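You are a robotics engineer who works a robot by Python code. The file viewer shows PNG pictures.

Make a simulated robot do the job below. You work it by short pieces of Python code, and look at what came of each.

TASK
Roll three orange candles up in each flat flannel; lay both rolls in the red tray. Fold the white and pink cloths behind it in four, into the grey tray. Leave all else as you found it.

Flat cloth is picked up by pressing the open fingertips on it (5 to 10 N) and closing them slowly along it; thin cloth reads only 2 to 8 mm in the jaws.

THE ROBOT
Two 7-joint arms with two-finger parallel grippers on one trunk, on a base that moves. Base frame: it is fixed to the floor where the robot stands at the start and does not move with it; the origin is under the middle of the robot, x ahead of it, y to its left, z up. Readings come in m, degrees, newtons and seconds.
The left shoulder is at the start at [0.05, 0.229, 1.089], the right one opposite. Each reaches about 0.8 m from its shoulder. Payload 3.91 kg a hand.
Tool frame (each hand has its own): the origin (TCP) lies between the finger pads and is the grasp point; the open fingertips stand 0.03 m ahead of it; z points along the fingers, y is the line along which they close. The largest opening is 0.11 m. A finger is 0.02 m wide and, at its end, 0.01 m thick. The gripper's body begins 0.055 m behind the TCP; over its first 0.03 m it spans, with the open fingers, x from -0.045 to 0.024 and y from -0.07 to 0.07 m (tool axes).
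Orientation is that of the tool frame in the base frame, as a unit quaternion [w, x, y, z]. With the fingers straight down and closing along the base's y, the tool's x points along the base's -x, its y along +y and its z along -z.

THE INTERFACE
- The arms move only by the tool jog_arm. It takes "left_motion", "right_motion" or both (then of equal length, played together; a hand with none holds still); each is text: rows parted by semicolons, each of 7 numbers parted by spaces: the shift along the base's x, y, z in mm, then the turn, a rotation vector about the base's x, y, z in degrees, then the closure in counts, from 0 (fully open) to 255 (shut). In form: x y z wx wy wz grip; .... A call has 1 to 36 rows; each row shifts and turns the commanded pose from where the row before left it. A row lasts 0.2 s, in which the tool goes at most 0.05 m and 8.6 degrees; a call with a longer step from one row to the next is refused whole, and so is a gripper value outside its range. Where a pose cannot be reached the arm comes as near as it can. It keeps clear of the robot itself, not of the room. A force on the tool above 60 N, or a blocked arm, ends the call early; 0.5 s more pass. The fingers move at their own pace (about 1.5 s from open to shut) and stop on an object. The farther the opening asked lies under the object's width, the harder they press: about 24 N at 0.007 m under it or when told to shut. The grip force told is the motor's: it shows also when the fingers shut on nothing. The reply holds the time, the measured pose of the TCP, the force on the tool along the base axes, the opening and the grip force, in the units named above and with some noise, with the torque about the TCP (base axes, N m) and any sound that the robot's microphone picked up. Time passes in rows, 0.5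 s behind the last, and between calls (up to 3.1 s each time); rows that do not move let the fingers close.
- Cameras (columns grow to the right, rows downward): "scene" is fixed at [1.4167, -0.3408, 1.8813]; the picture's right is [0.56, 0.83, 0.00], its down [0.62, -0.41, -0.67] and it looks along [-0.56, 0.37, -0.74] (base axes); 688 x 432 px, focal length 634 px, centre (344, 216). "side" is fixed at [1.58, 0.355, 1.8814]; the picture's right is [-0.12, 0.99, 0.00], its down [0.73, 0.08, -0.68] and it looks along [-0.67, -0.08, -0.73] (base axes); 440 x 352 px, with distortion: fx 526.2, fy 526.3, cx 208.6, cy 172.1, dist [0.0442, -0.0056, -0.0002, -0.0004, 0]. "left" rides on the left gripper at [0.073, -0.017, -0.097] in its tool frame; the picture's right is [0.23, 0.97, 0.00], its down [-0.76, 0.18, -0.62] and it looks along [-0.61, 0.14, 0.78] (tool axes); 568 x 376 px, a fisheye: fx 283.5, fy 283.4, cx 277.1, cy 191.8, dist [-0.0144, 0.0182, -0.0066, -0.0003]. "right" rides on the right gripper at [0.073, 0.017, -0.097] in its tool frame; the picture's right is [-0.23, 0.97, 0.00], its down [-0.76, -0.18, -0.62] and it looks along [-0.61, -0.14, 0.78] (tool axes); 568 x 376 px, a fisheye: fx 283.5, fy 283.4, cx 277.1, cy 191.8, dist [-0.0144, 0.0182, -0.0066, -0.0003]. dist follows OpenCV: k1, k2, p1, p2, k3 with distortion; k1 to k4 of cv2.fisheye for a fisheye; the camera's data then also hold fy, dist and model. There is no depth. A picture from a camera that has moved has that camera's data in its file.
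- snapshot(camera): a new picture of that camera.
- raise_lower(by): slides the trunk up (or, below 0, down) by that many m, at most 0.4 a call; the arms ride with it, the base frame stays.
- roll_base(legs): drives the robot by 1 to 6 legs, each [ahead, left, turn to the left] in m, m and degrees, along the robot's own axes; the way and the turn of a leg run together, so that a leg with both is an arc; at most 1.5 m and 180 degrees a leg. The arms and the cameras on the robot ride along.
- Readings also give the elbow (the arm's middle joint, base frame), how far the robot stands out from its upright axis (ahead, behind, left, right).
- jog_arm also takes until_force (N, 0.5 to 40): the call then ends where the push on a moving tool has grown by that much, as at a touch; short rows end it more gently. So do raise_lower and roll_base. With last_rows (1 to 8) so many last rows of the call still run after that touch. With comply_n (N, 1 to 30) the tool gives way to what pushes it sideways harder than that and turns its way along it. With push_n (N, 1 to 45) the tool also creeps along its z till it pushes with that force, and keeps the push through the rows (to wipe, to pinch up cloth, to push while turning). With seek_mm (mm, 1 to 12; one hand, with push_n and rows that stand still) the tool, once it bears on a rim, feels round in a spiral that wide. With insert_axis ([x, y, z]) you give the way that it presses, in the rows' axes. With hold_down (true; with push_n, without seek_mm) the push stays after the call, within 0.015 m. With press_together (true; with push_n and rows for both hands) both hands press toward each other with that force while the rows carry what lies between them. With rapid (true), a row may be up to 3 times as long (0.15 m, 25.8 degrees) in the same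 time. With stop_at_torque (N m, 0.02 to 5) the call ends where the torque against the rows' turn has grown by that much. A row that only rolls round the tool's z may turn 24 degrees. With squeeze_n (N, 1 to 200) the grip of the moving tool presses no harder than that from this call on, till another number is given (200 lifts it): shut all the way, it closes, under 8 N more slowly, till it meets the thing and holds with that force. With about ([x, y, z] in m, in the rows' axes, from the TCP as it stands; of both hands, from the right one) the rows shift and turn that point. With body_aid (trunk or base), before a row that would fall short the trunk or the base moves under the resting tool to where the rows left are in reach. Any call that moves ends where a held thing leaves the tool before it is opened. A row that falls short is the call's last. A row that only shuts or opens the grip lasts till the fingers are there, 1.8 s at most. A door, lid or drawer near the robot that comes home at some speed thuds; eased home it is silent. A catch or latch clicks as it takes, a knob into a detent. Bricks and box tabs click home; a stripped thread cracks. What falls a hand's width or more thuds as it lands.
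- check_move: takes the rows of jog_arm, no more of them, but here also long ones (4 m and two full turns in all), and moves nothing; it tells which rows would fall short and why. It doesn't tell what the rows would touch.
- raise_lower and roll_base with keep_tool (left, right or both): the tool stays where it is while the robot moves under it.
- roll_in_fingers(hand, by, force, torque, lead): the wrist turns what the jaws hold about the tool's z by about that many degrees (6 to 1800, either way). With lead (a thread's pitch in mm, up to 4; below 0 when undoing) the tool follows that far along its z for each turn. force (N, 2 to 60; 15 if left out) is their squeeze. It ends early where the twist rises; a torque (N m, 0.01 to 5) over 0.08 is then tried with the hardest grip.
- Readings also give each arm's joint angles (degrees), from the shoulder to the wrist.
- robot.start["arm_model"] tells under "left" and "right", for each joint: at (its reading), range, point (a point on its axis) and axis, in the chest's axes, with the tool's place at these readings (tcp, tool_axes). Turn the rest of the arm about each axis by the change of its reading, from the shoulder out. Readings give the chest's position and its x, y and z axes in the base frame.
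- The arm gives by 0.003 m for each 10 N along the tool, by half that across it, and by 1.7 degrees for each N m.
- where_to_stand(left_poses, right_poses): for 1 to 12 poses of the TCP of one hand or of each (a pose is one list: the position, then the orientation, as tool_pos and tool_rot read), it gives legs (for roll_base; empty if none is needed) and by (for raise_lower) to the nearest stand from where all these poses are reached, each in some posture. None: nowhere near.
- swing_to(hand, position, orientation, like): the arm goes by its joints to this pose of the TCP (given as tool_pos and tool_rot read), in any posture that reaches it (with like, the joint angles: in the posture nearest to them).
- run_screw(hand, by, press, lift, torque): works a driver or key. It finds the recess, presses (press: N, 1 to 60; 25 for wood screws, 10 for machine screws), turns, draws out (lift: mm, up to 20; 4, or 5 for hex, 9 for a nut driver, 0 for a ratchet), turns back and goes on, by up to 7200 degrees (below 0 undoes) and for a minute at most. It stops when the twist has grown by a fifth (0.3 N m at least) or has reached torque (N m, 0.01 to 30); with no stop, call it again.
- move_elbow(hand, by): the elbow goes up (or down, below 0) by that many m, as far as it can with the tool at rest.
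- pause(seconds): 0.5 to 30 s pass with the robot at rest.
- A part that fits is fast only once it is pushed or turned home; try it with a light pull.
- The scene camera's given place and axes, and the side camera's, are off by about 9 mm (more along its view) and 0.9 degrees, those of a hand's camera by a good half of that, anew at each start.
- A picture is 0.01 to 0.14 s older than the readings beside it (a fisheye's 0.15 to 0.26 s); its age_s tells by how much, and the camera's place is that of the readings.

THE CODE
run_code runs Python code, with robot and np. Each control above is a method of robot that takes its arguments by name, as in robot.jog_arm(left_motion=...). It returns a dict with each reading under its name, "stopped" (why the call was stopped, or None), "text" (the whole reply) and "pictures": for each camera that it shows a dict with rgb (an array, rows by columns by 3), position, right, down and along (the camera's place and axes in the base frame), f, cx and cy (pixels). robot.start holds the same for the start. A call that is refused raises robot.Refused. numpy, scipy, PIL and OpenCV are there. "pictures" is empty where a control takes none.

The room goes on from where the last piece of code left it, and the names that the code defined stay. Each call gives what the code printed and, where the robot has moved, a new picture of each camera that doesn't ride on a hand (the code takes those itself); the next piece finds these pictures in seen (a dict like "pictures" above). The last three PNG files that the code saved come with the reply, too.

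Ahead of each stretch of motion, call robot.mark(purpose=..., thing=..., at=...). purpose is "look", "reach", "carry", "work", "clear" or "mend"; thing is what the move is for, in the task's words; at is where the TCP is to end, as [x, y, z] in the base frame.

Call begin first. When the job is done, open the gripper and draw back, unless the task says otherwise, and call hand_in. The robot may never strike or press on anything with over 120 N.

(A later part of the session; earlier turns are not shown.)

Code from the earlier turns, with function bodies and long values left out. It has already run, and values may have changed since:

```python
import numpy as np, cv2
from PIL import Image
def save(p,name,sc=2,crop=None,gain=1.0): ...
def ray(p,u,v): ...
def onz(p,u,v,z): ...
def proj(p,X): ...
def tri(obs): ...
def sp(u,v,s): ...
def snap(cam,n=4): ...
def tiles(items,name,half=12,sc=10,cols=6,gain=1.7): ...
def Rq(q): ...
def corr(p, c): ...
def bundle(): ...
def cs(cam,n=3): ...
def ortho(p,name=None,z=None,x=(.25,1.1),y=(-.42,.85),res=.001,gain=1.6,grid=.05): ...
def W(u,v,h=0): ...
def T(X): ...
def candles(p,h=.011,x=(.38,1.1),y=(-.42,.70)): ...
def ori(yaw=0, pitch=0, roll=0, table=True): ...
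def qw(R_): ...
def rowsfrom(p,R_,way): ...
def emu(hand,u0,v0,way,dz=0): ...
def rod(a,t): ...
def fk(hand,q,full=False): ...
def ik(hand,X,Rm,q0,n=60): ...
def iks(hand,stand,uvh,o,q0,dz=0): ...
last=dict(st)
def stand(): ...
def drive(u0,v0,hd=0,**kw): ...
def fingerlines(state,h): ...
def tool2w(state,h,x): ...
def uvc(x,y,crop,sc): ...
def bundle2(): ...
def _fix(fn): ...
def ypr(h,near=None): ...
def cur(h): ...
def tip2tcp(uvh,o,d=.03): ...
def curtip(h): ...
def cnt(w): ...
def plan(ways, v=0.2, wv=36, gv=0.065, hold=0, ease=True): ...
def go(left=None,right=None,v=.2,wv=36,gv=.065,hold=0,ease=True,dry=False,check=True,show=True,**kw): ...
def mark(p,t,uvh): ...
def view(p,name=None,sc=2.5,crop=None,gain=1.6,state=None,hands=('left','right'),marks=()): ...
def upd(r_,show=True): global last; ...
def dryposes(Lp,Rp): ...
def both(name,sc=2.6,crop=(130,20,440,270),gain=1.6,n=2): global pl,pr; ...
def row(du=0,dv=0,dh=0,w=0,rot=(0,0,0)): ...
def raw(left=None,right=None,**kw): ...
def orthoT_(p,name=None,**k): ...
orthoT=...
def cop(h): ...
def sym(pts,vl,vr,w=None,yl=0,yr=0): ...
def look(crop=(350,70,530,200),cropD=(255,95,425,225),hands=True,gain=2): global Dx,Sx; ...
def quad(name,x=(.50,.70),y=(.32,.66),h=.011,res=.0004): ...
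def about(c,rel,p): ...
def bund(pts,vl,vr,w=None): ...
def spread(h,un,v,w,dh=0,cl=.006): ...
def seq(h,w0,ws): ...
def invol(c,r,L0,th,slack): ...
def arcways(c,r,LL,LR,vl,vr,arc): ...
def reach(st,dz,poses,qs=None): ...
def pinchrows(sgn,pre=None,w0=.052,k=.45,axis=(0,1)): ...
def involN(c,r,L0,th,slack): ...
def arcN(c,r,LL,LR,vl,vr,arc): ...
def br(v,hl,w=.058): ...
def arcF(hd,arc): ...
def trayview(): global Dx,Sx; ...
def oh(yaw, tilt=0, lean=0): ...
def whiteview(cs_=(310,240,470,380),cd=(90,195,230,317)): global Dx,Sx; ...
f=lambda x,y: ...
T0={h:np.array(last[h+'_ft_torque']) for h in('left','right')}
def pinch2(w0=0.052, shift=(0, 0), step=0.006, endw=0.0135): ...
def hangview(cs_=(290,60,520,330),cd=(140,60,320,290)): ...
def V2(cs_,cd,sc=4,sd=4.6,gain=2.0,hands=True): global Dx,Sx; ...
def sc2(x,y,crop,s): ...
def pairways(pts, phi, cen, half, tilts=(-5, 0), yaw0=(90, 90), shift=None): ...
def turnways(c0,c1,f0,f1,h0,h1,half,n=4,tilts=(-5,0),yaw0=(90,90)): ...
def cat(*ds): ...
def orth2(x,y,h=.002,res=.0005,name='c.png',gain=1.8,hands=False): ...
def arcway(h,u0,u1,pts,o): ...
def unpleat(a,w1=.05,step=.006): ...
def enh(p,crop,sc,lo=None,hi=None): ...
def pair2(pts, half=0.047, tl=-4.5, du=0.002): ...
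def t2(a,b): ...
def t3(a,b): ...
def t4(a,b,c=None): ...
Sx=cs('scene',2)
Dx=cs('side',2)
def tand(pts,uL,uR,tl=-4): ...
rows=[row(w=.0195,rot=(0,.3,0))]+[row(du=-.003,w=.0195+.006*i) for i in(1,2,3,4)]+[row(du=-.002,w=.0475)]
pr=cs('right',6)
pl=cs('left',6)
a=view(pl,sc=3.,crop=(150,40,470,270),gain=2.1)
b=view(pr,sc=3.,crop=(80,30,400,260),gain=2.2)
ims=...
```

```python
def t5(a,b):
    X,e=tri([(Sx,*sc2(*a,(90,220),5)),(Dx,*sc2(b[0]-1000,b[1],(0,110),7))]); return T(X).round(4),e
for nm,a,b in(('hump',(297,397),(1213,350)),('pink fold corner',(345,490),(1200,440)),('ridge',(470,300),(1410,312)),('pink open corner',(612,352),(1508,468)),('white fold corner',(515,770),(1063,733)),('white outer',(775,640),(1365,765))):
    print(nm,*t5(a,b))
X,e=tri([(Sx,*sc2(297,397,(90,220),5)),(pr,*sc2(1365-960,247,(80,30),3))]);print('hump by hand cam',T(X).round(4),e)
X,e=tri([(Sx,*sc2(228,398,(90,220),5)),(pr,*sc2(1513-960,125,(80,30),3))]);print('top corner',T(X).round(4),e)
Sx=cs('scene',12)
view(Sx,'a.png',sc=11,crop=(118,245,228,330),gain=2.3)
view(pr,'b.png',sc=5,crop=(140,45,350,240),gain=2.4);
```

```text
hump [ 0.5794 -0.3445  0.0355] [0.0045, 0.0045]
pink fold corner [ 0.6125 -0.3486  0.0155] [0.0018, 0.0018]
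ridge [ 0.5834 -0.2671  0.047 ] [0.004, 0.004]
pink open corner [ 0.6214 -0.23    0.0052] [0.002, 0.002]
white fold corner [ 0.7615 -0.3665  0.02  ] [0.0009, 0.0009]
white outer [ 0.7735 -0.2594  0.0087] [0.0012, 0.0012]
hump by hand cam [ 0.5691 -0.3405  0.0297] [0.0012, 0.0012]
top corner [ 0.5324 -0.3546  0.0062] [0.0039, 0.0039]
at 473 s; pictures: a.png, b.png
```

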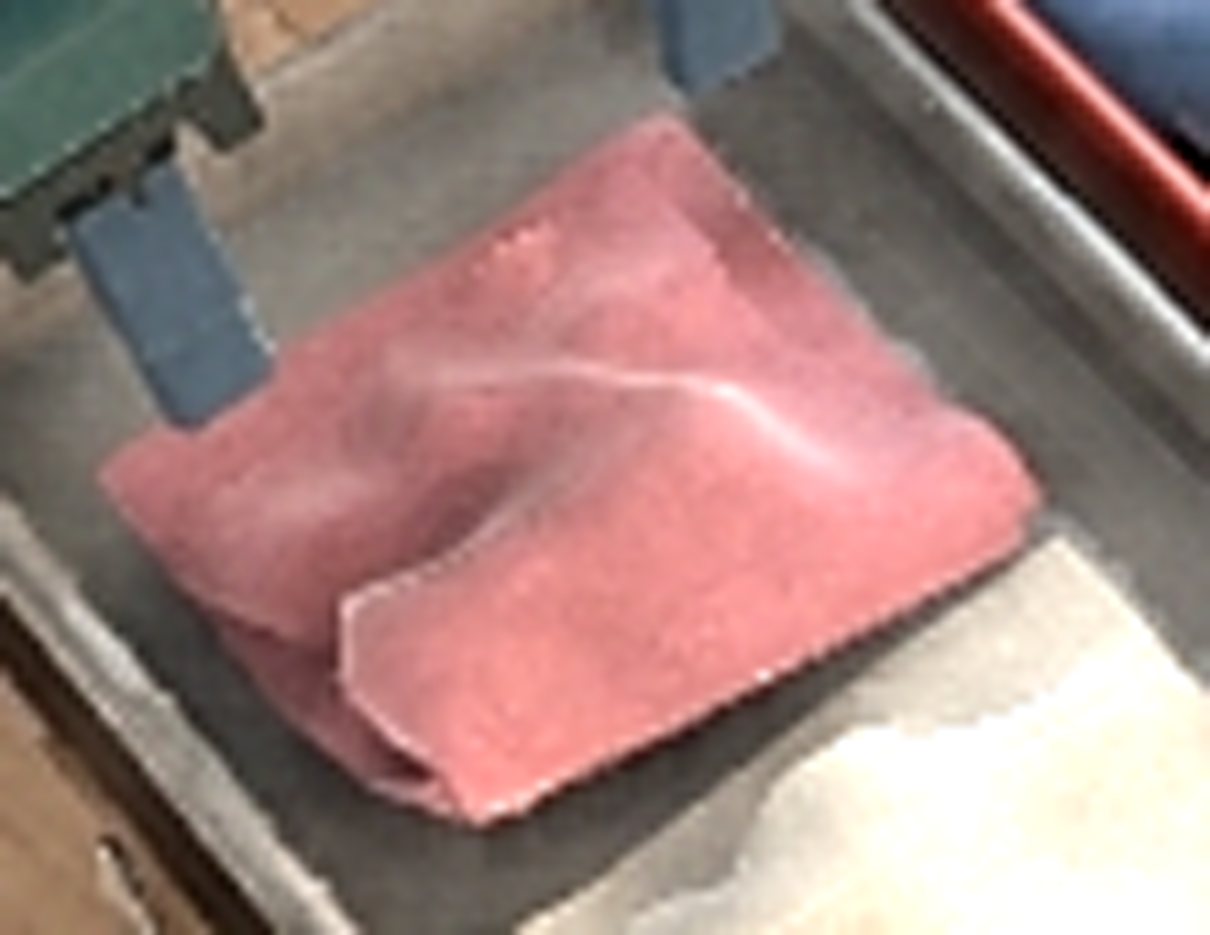

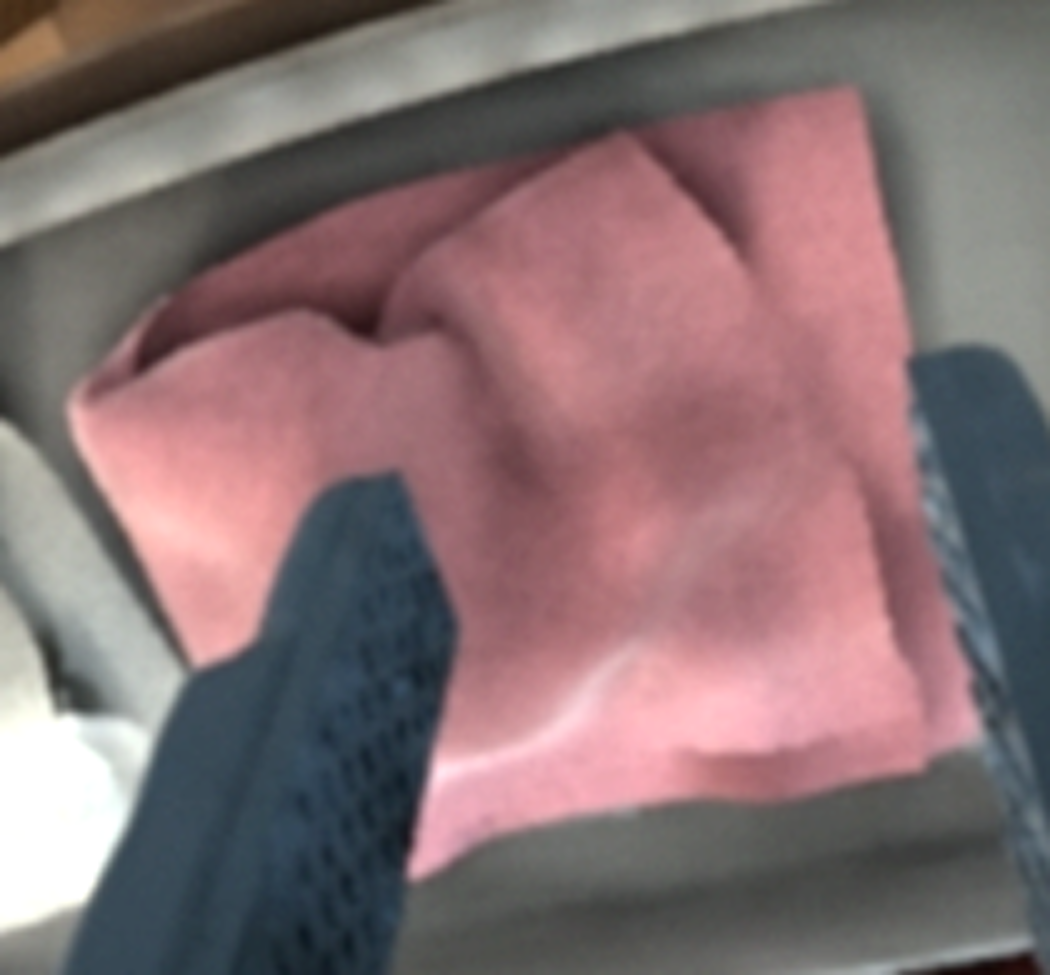

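```python
V2((90,220,290,400),(0,110,110,240),sc=5.,sd=7,gain=1.9,hands=True)
import inspect
print(curtip('left'),curtip('right'))
```

```text
[ 0.52831223 -0.23790224  0.08770908] [ 0.52896431 -0.34014457  0.08750107]
at 473 s; pictures: a.png, b.png
```

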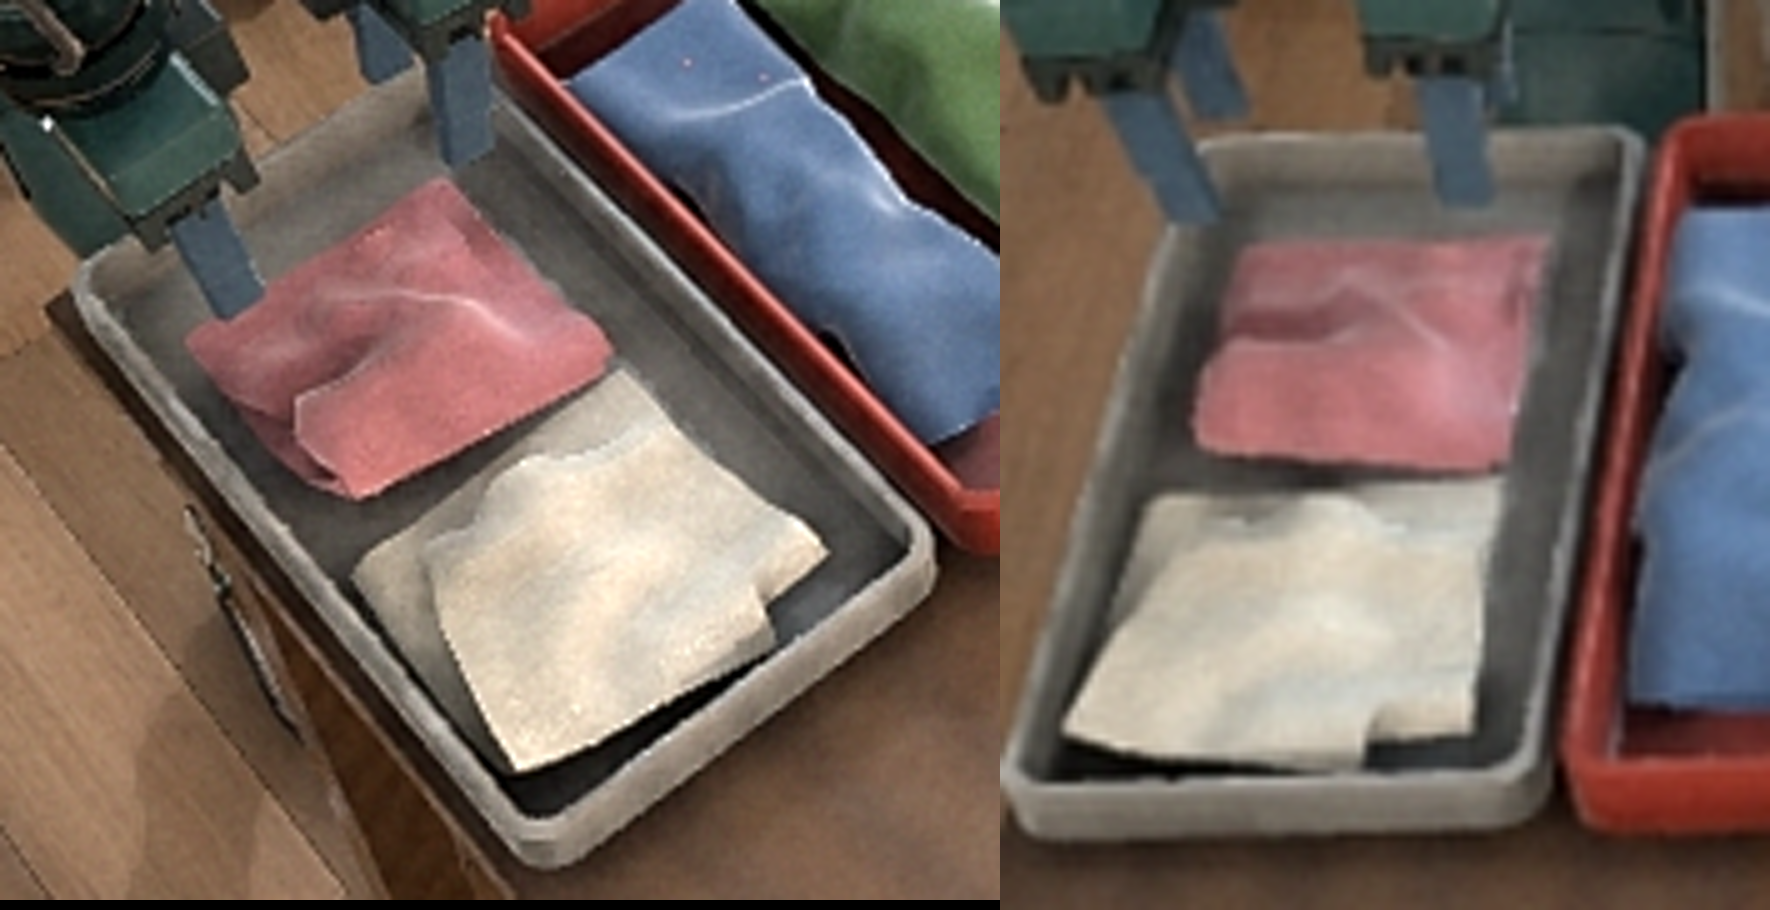

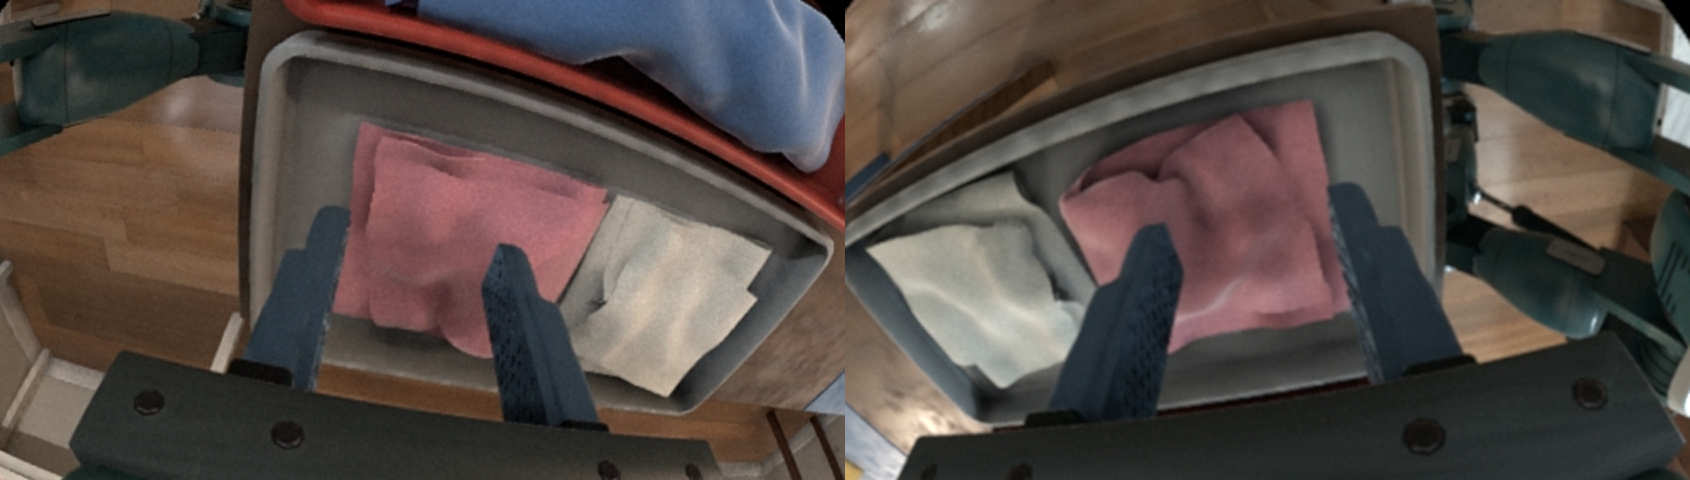

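```python
mark('work','pink cloth',(0.5705,-0.335,0.014))
r=go(right=[((0.566,-0.336,0.066),(90,-5,0.6),0.065),((0.5705,-0.335,0.045),(90,-5,0.6),0.065)] if False else None,dry=True) if False else None
print(ypr('right') if callable(ypr) else ypr)
```

```text
[89.61212656  0.54336089  4.67294042]
at 473 s; pictures: none, as the robot has not moved
```

```python
mark('work','pink cloth',(0.5705,-0.335,0.014))
r=go(right=[((0.566,-0.336,0.068),(90,0.5,5),0.065),((0.5705,-0.335,0.045),(90,0.5,5),0.065)],
     left=[((0.526,-0.215,0.112),None,0.065),((0.52,-0.185,0.135),None,0.085)],v=.12)
T0['right']=np.array(last['right_ft_torque'])
print(last['right_force'])
V2((90,220,290,400),(0,110,110,240),sc=5.,sd=7,gain=1.9,hands=True)
```

```text
t=474.3 stopped=
  l tip=[ 0.5203 -0.185   0.1349] o=[-90.  -0.  -5.] F=[-0.2  0.7  0.1] w=0.0847 gf=0.1
  r tip=[ 0.5706 -0.3351  0.0456] o=[90.  1.  5.] F=[-0.4  0.2  0.5] w=0.0655 gf=0.0
   stops so far : 2
[-0.4, 0.2, 0.5]
at 474 s; pictures: scene, side, a.png, b.png
```

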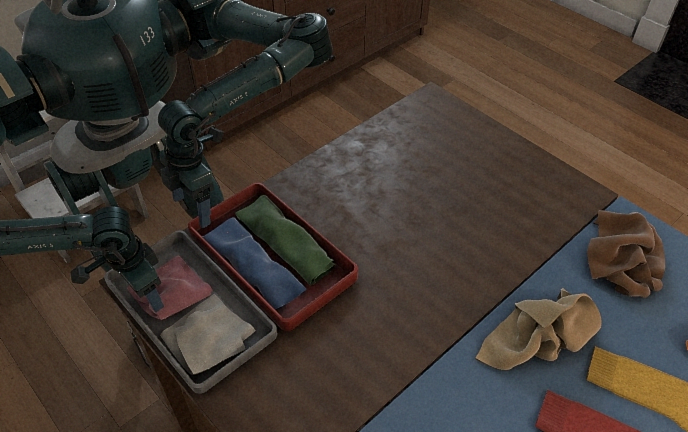

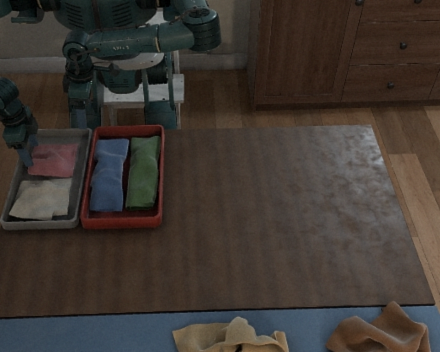

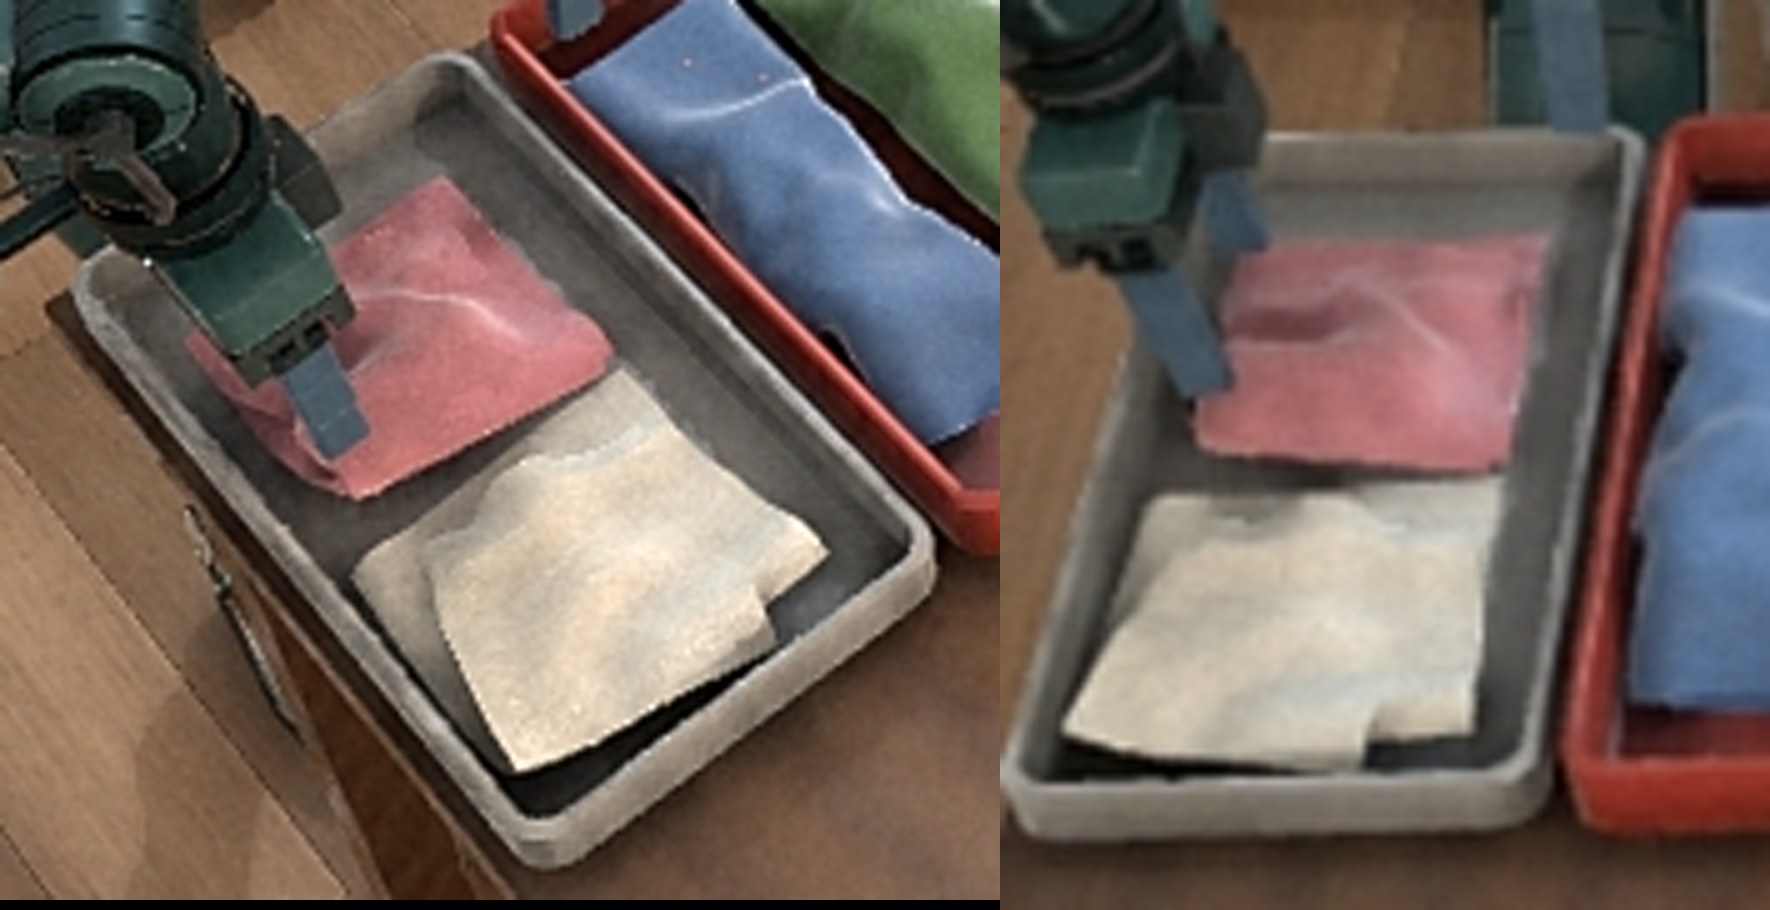

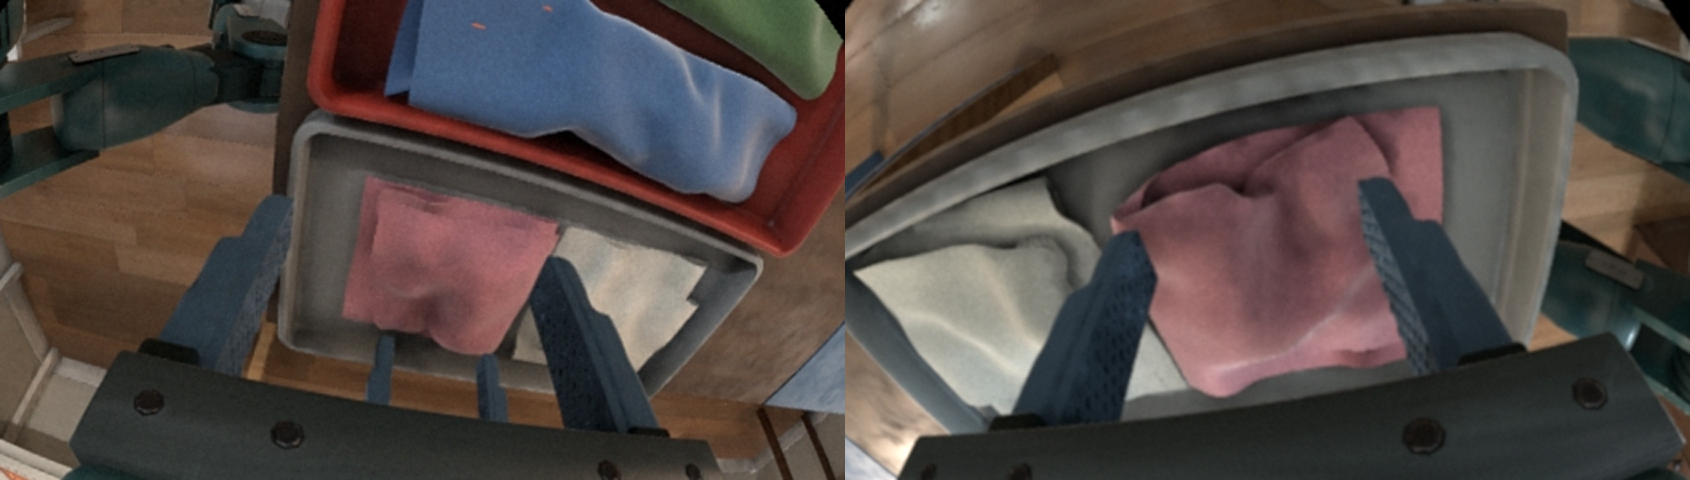

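```python
import cv2
from PIL import Image, ImageDraw
p=robot.snapshot(camera='right')
p=p['pictures']['right'] if 'pictures' in p else p
def prj_(p,X):
    X=np.atleast_2d(X)-np.array(p['position']); Xc=np.c_[X@np.array(p['right']),X@np.array(p['down']),X@np.array(p['along'])]
    K=np.array([[p['f'],0,p['cx']],[0,p.get('fy',p['f']),p['cy']],[0,0,1.]])
    return cv2.fisheye.projectPoints(Xc[None].astype(float),np.zeros(3),np.zeros(3),K,np.array(p['dist'],float))[0][0]
im=Image.fromarray(np.clip(p['rgb']*1.5,0,255).astype('uint8')).resize((568*3,376*3),Image.BICUBIC); d=ImageDraw.Draw(im)
for h_,c in((0.0456,'yellow'),(0.016,'cyan')):
  for a,b in((0.603,0.611),(0.530,0.538)):
    q=prj_(p,[W(a,-0.345,h_),W(b,-0.345,h_),W(b,-0.325,h_),W(a,-0.325,h_),W(a,-0.345,h_)])*3+1
    d.line([tuple(x) for x in q],fill=c,width=2)
im.save('c.png')
```

```text
at 474 s; pictures: c.png
```

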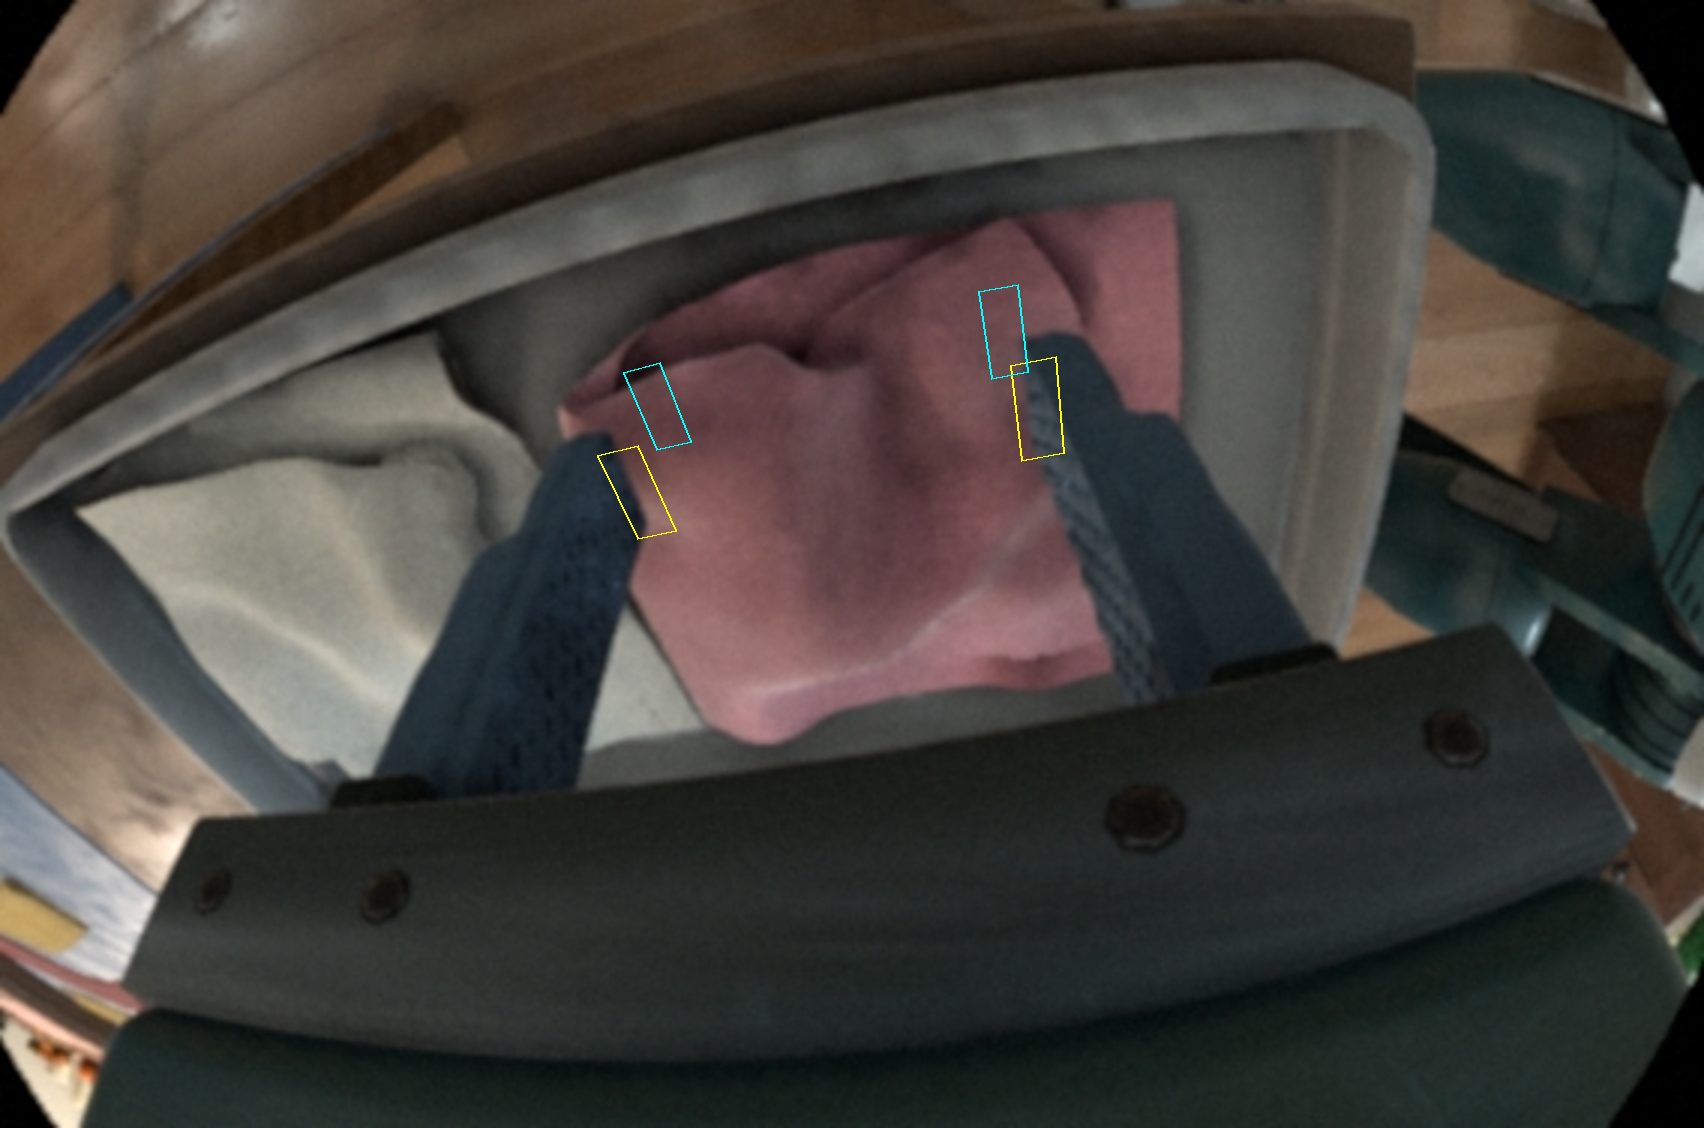

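```python
r=go(right=[((0.5705,-0.333,0.019),None,None)],v=.06,show=False)
r=raw(right=[row(w=.065)]*5,push_n=6)
print(cop('right'))
V2((90,220,290,400),(0,110,110,240),sc=5.,sd=7,gain=1.9,hands=True)
```

```text
t=476.6 stopped=
  l tip=[ 0.5202 -0.1849  0.1348] o=[-90.  -0.  -5.] F=[0.  0.8 0. ] w=0.0847 gf=0.0
  r tip=[ 0.5709 -0.3326  0.0145] o=[90.  1.  5.] F=[-0.9 -0.1  5.8] w=0.0655 gf=0.1
   left_mean force : [-0.07, 0.69, -0.09]
   right_mean force : [-0.16, 0.15, 2.6]
   stops so far : 2
(array([ 0.0178, -0.0055]), array([-0.03, -0.08,  0.  ]))
at 477 s; pictures: scene, side, a.png, b.png
```

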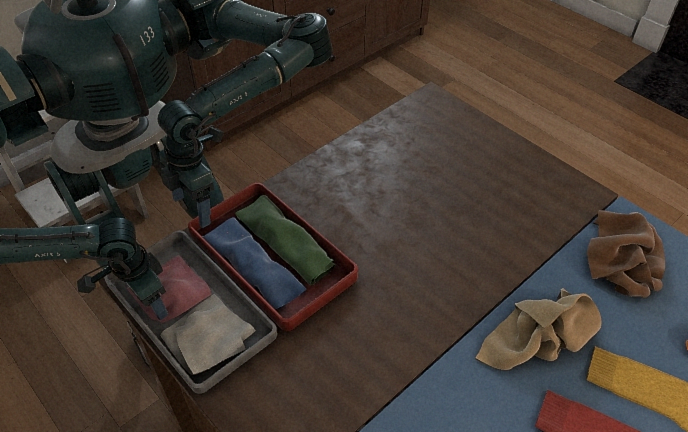

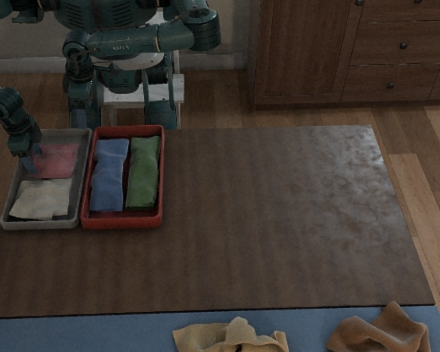

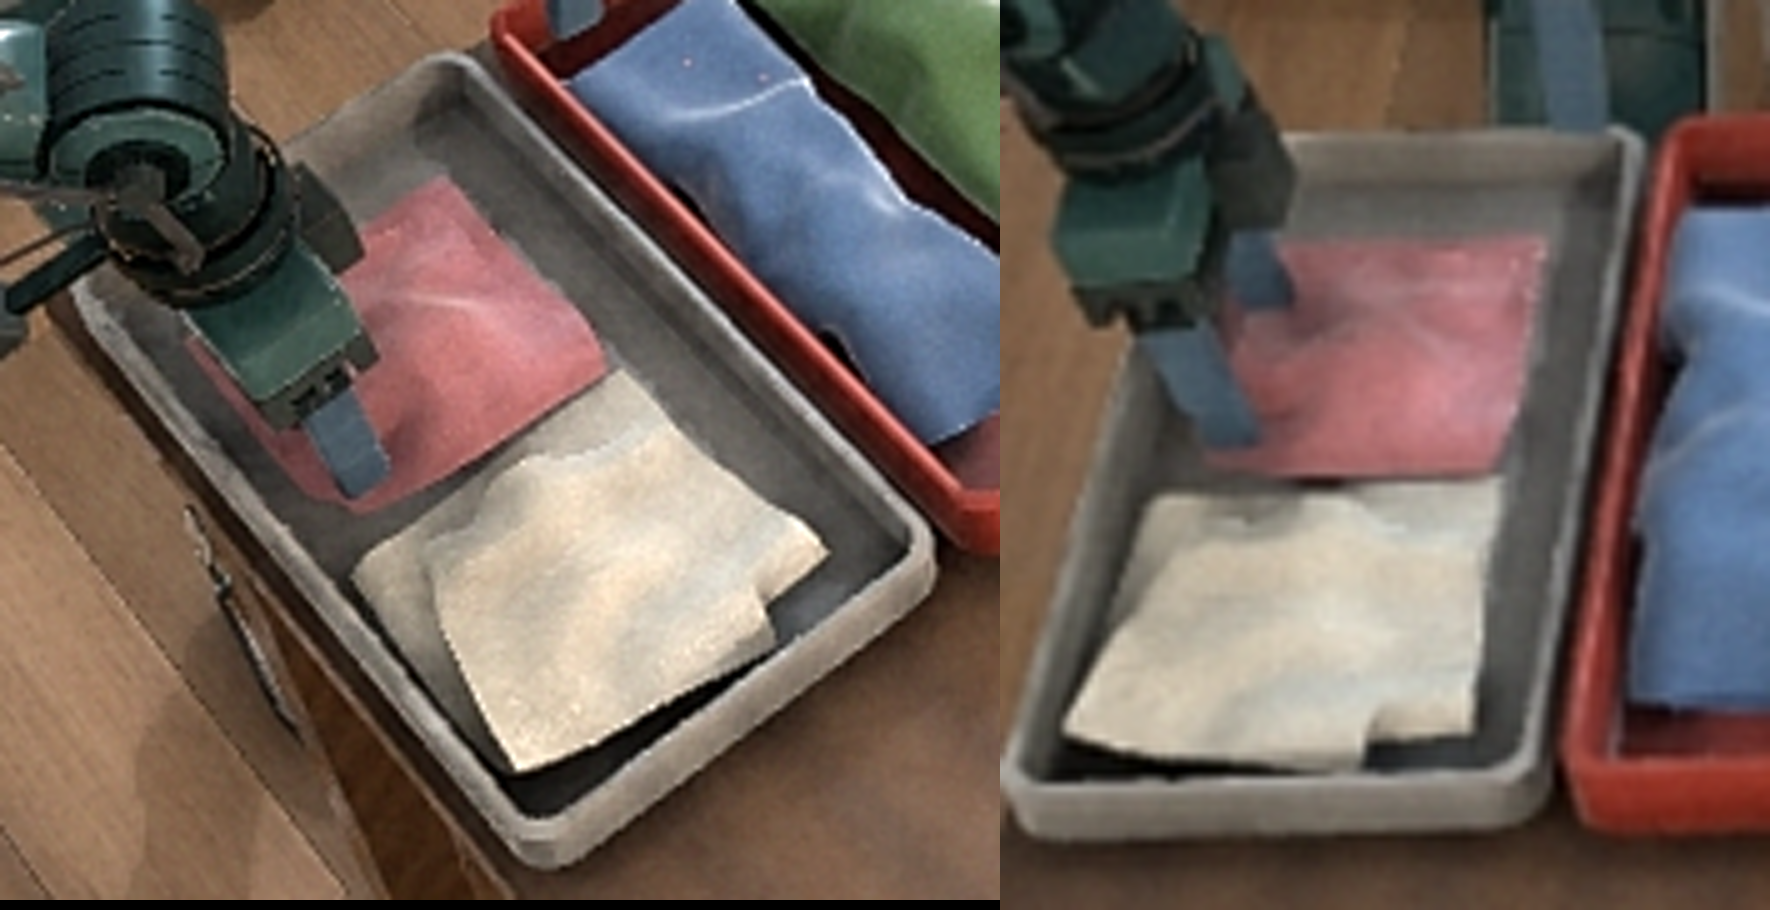

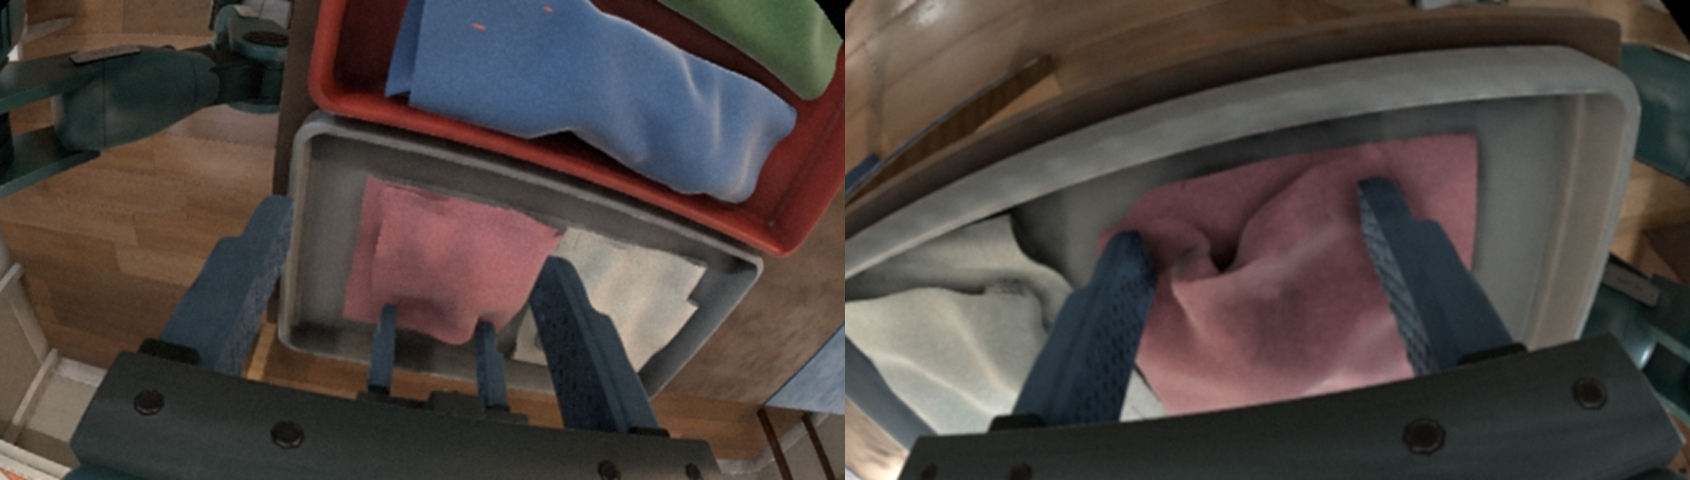

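```python
rows=[row(w=.065,rot=(0,-.2,0))]+[row(du=-.003,w=.065+.006*(i+1)) for i in range(4)]+[row(w=.089)]
r=raw(right=rows,push_n=6)
print(cop('right'))
V2((90,220,290,400),(0,110,110,240),sc=5.,sd=7,gain=1.9,hands=True)
```

```text
t=478.1 stopped=
  l tip=[ 0.5203 -0.1848  0.1348] o=[-90.  -0.  -5.] F=[ 0.   0.6 -0.1] w=0.0847 gf=0.0
  r tip=[ 0.5588 -0.332   0.0142] o=[90.  1.  5.] F=[0.7 0.3 5.1] w=0.0882 gf=0.2
   stops so far : 2
(array([-0.0226, -0.0045]), array([-0.02,  0.09,  0.  ]))
at 478 s; pictures: scene, side, a.png, b.png
```

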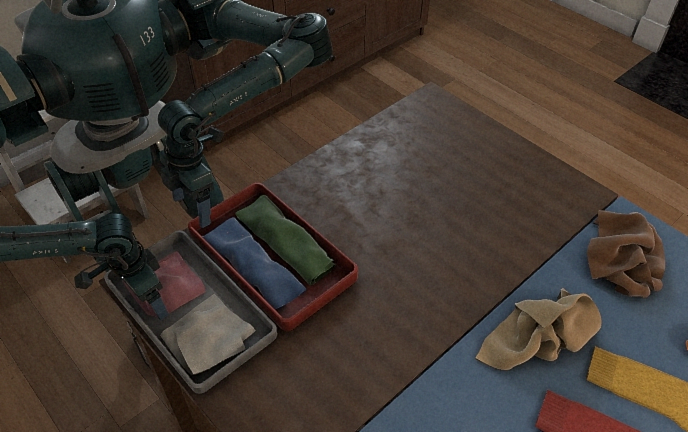

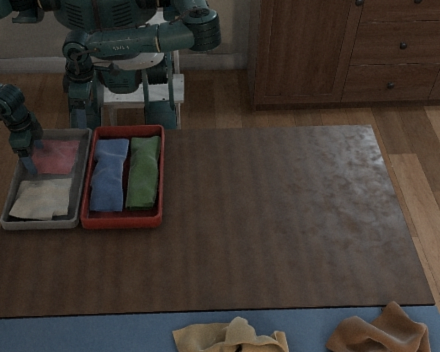

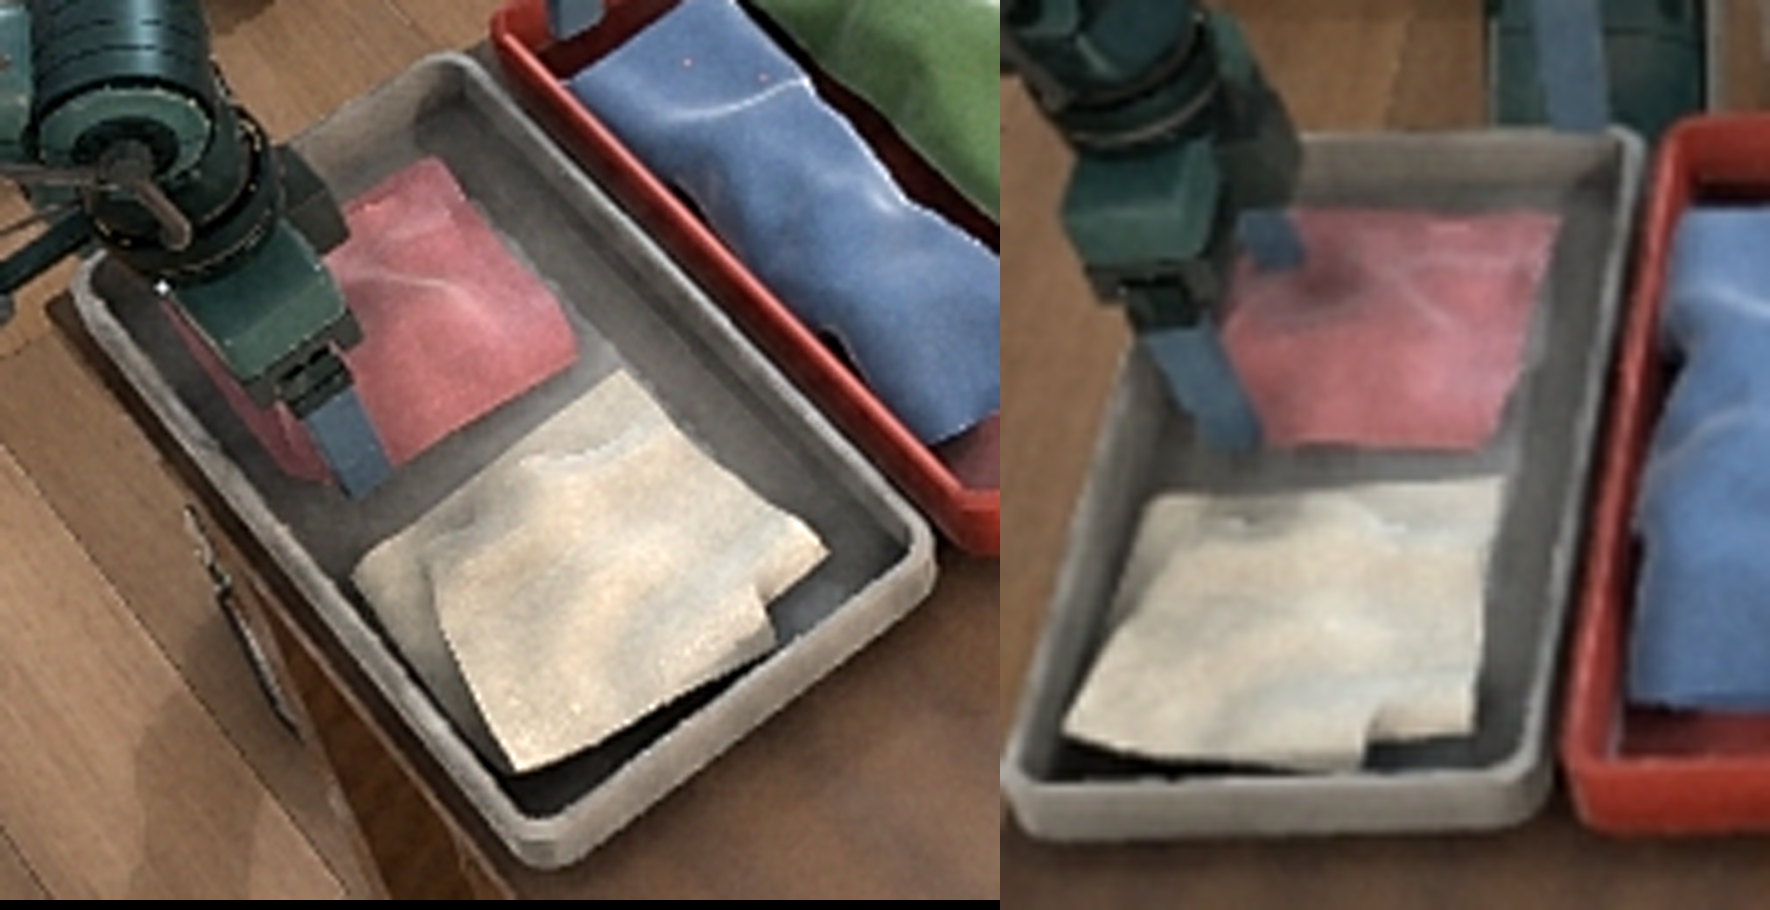

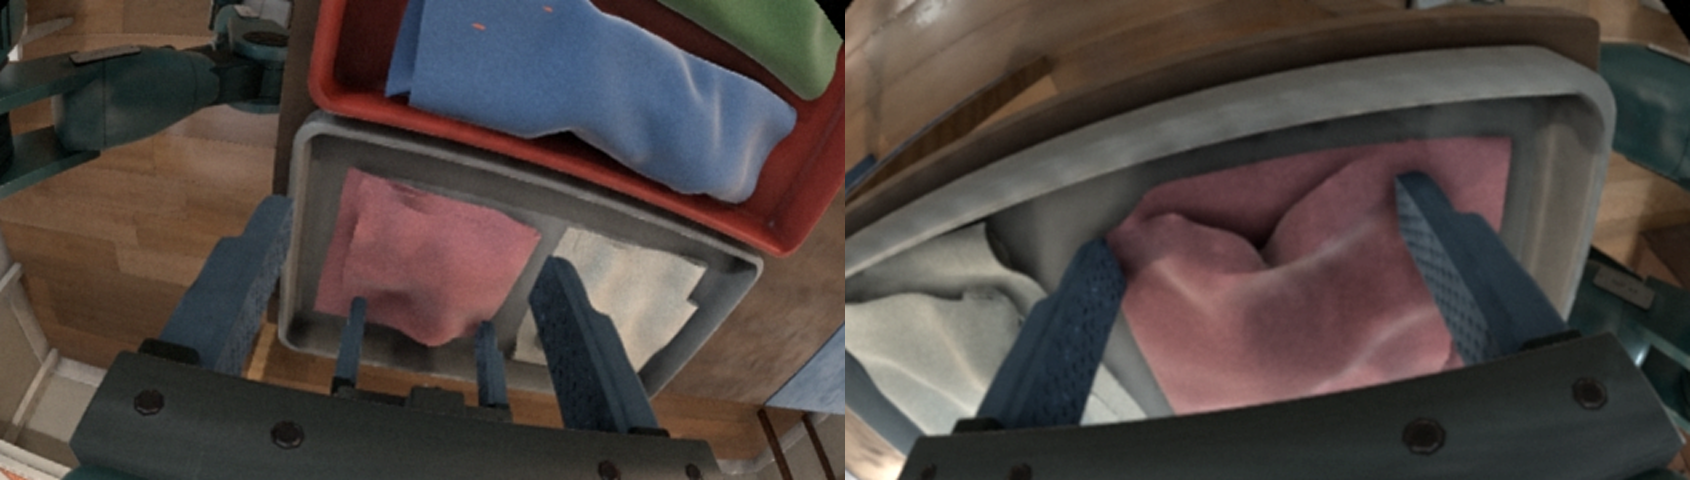

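```python
mark('clear','pink cloth',(0.555,-0.333,0.085))
r=go(right=[((0.5588,-0.332,0.04),None,None),((0.555,-0.333,0.085),None,None)],v=.1)
V2((90,220,290,400),(0,110,110,240),sc=5.,sd=7,gain=1.9,hands=True)
```

```text
t=479.5 stopped=
  l tip=[ 0.5204 -0.1849  0.1348] o=[-90.  -0.  -5.] F=[ 0.1  0.6 -0.1] w=0.0847 gf=0.1
  r tip=[ 0.5547 -0.3333  0.0832] o=[90.  0.  5.] F=[-0.4  0.3  0.4] w=0.0885 gf=0.1
   stops so far : 2
at 480 s; pictures: scene, side, a.png, b.png
```

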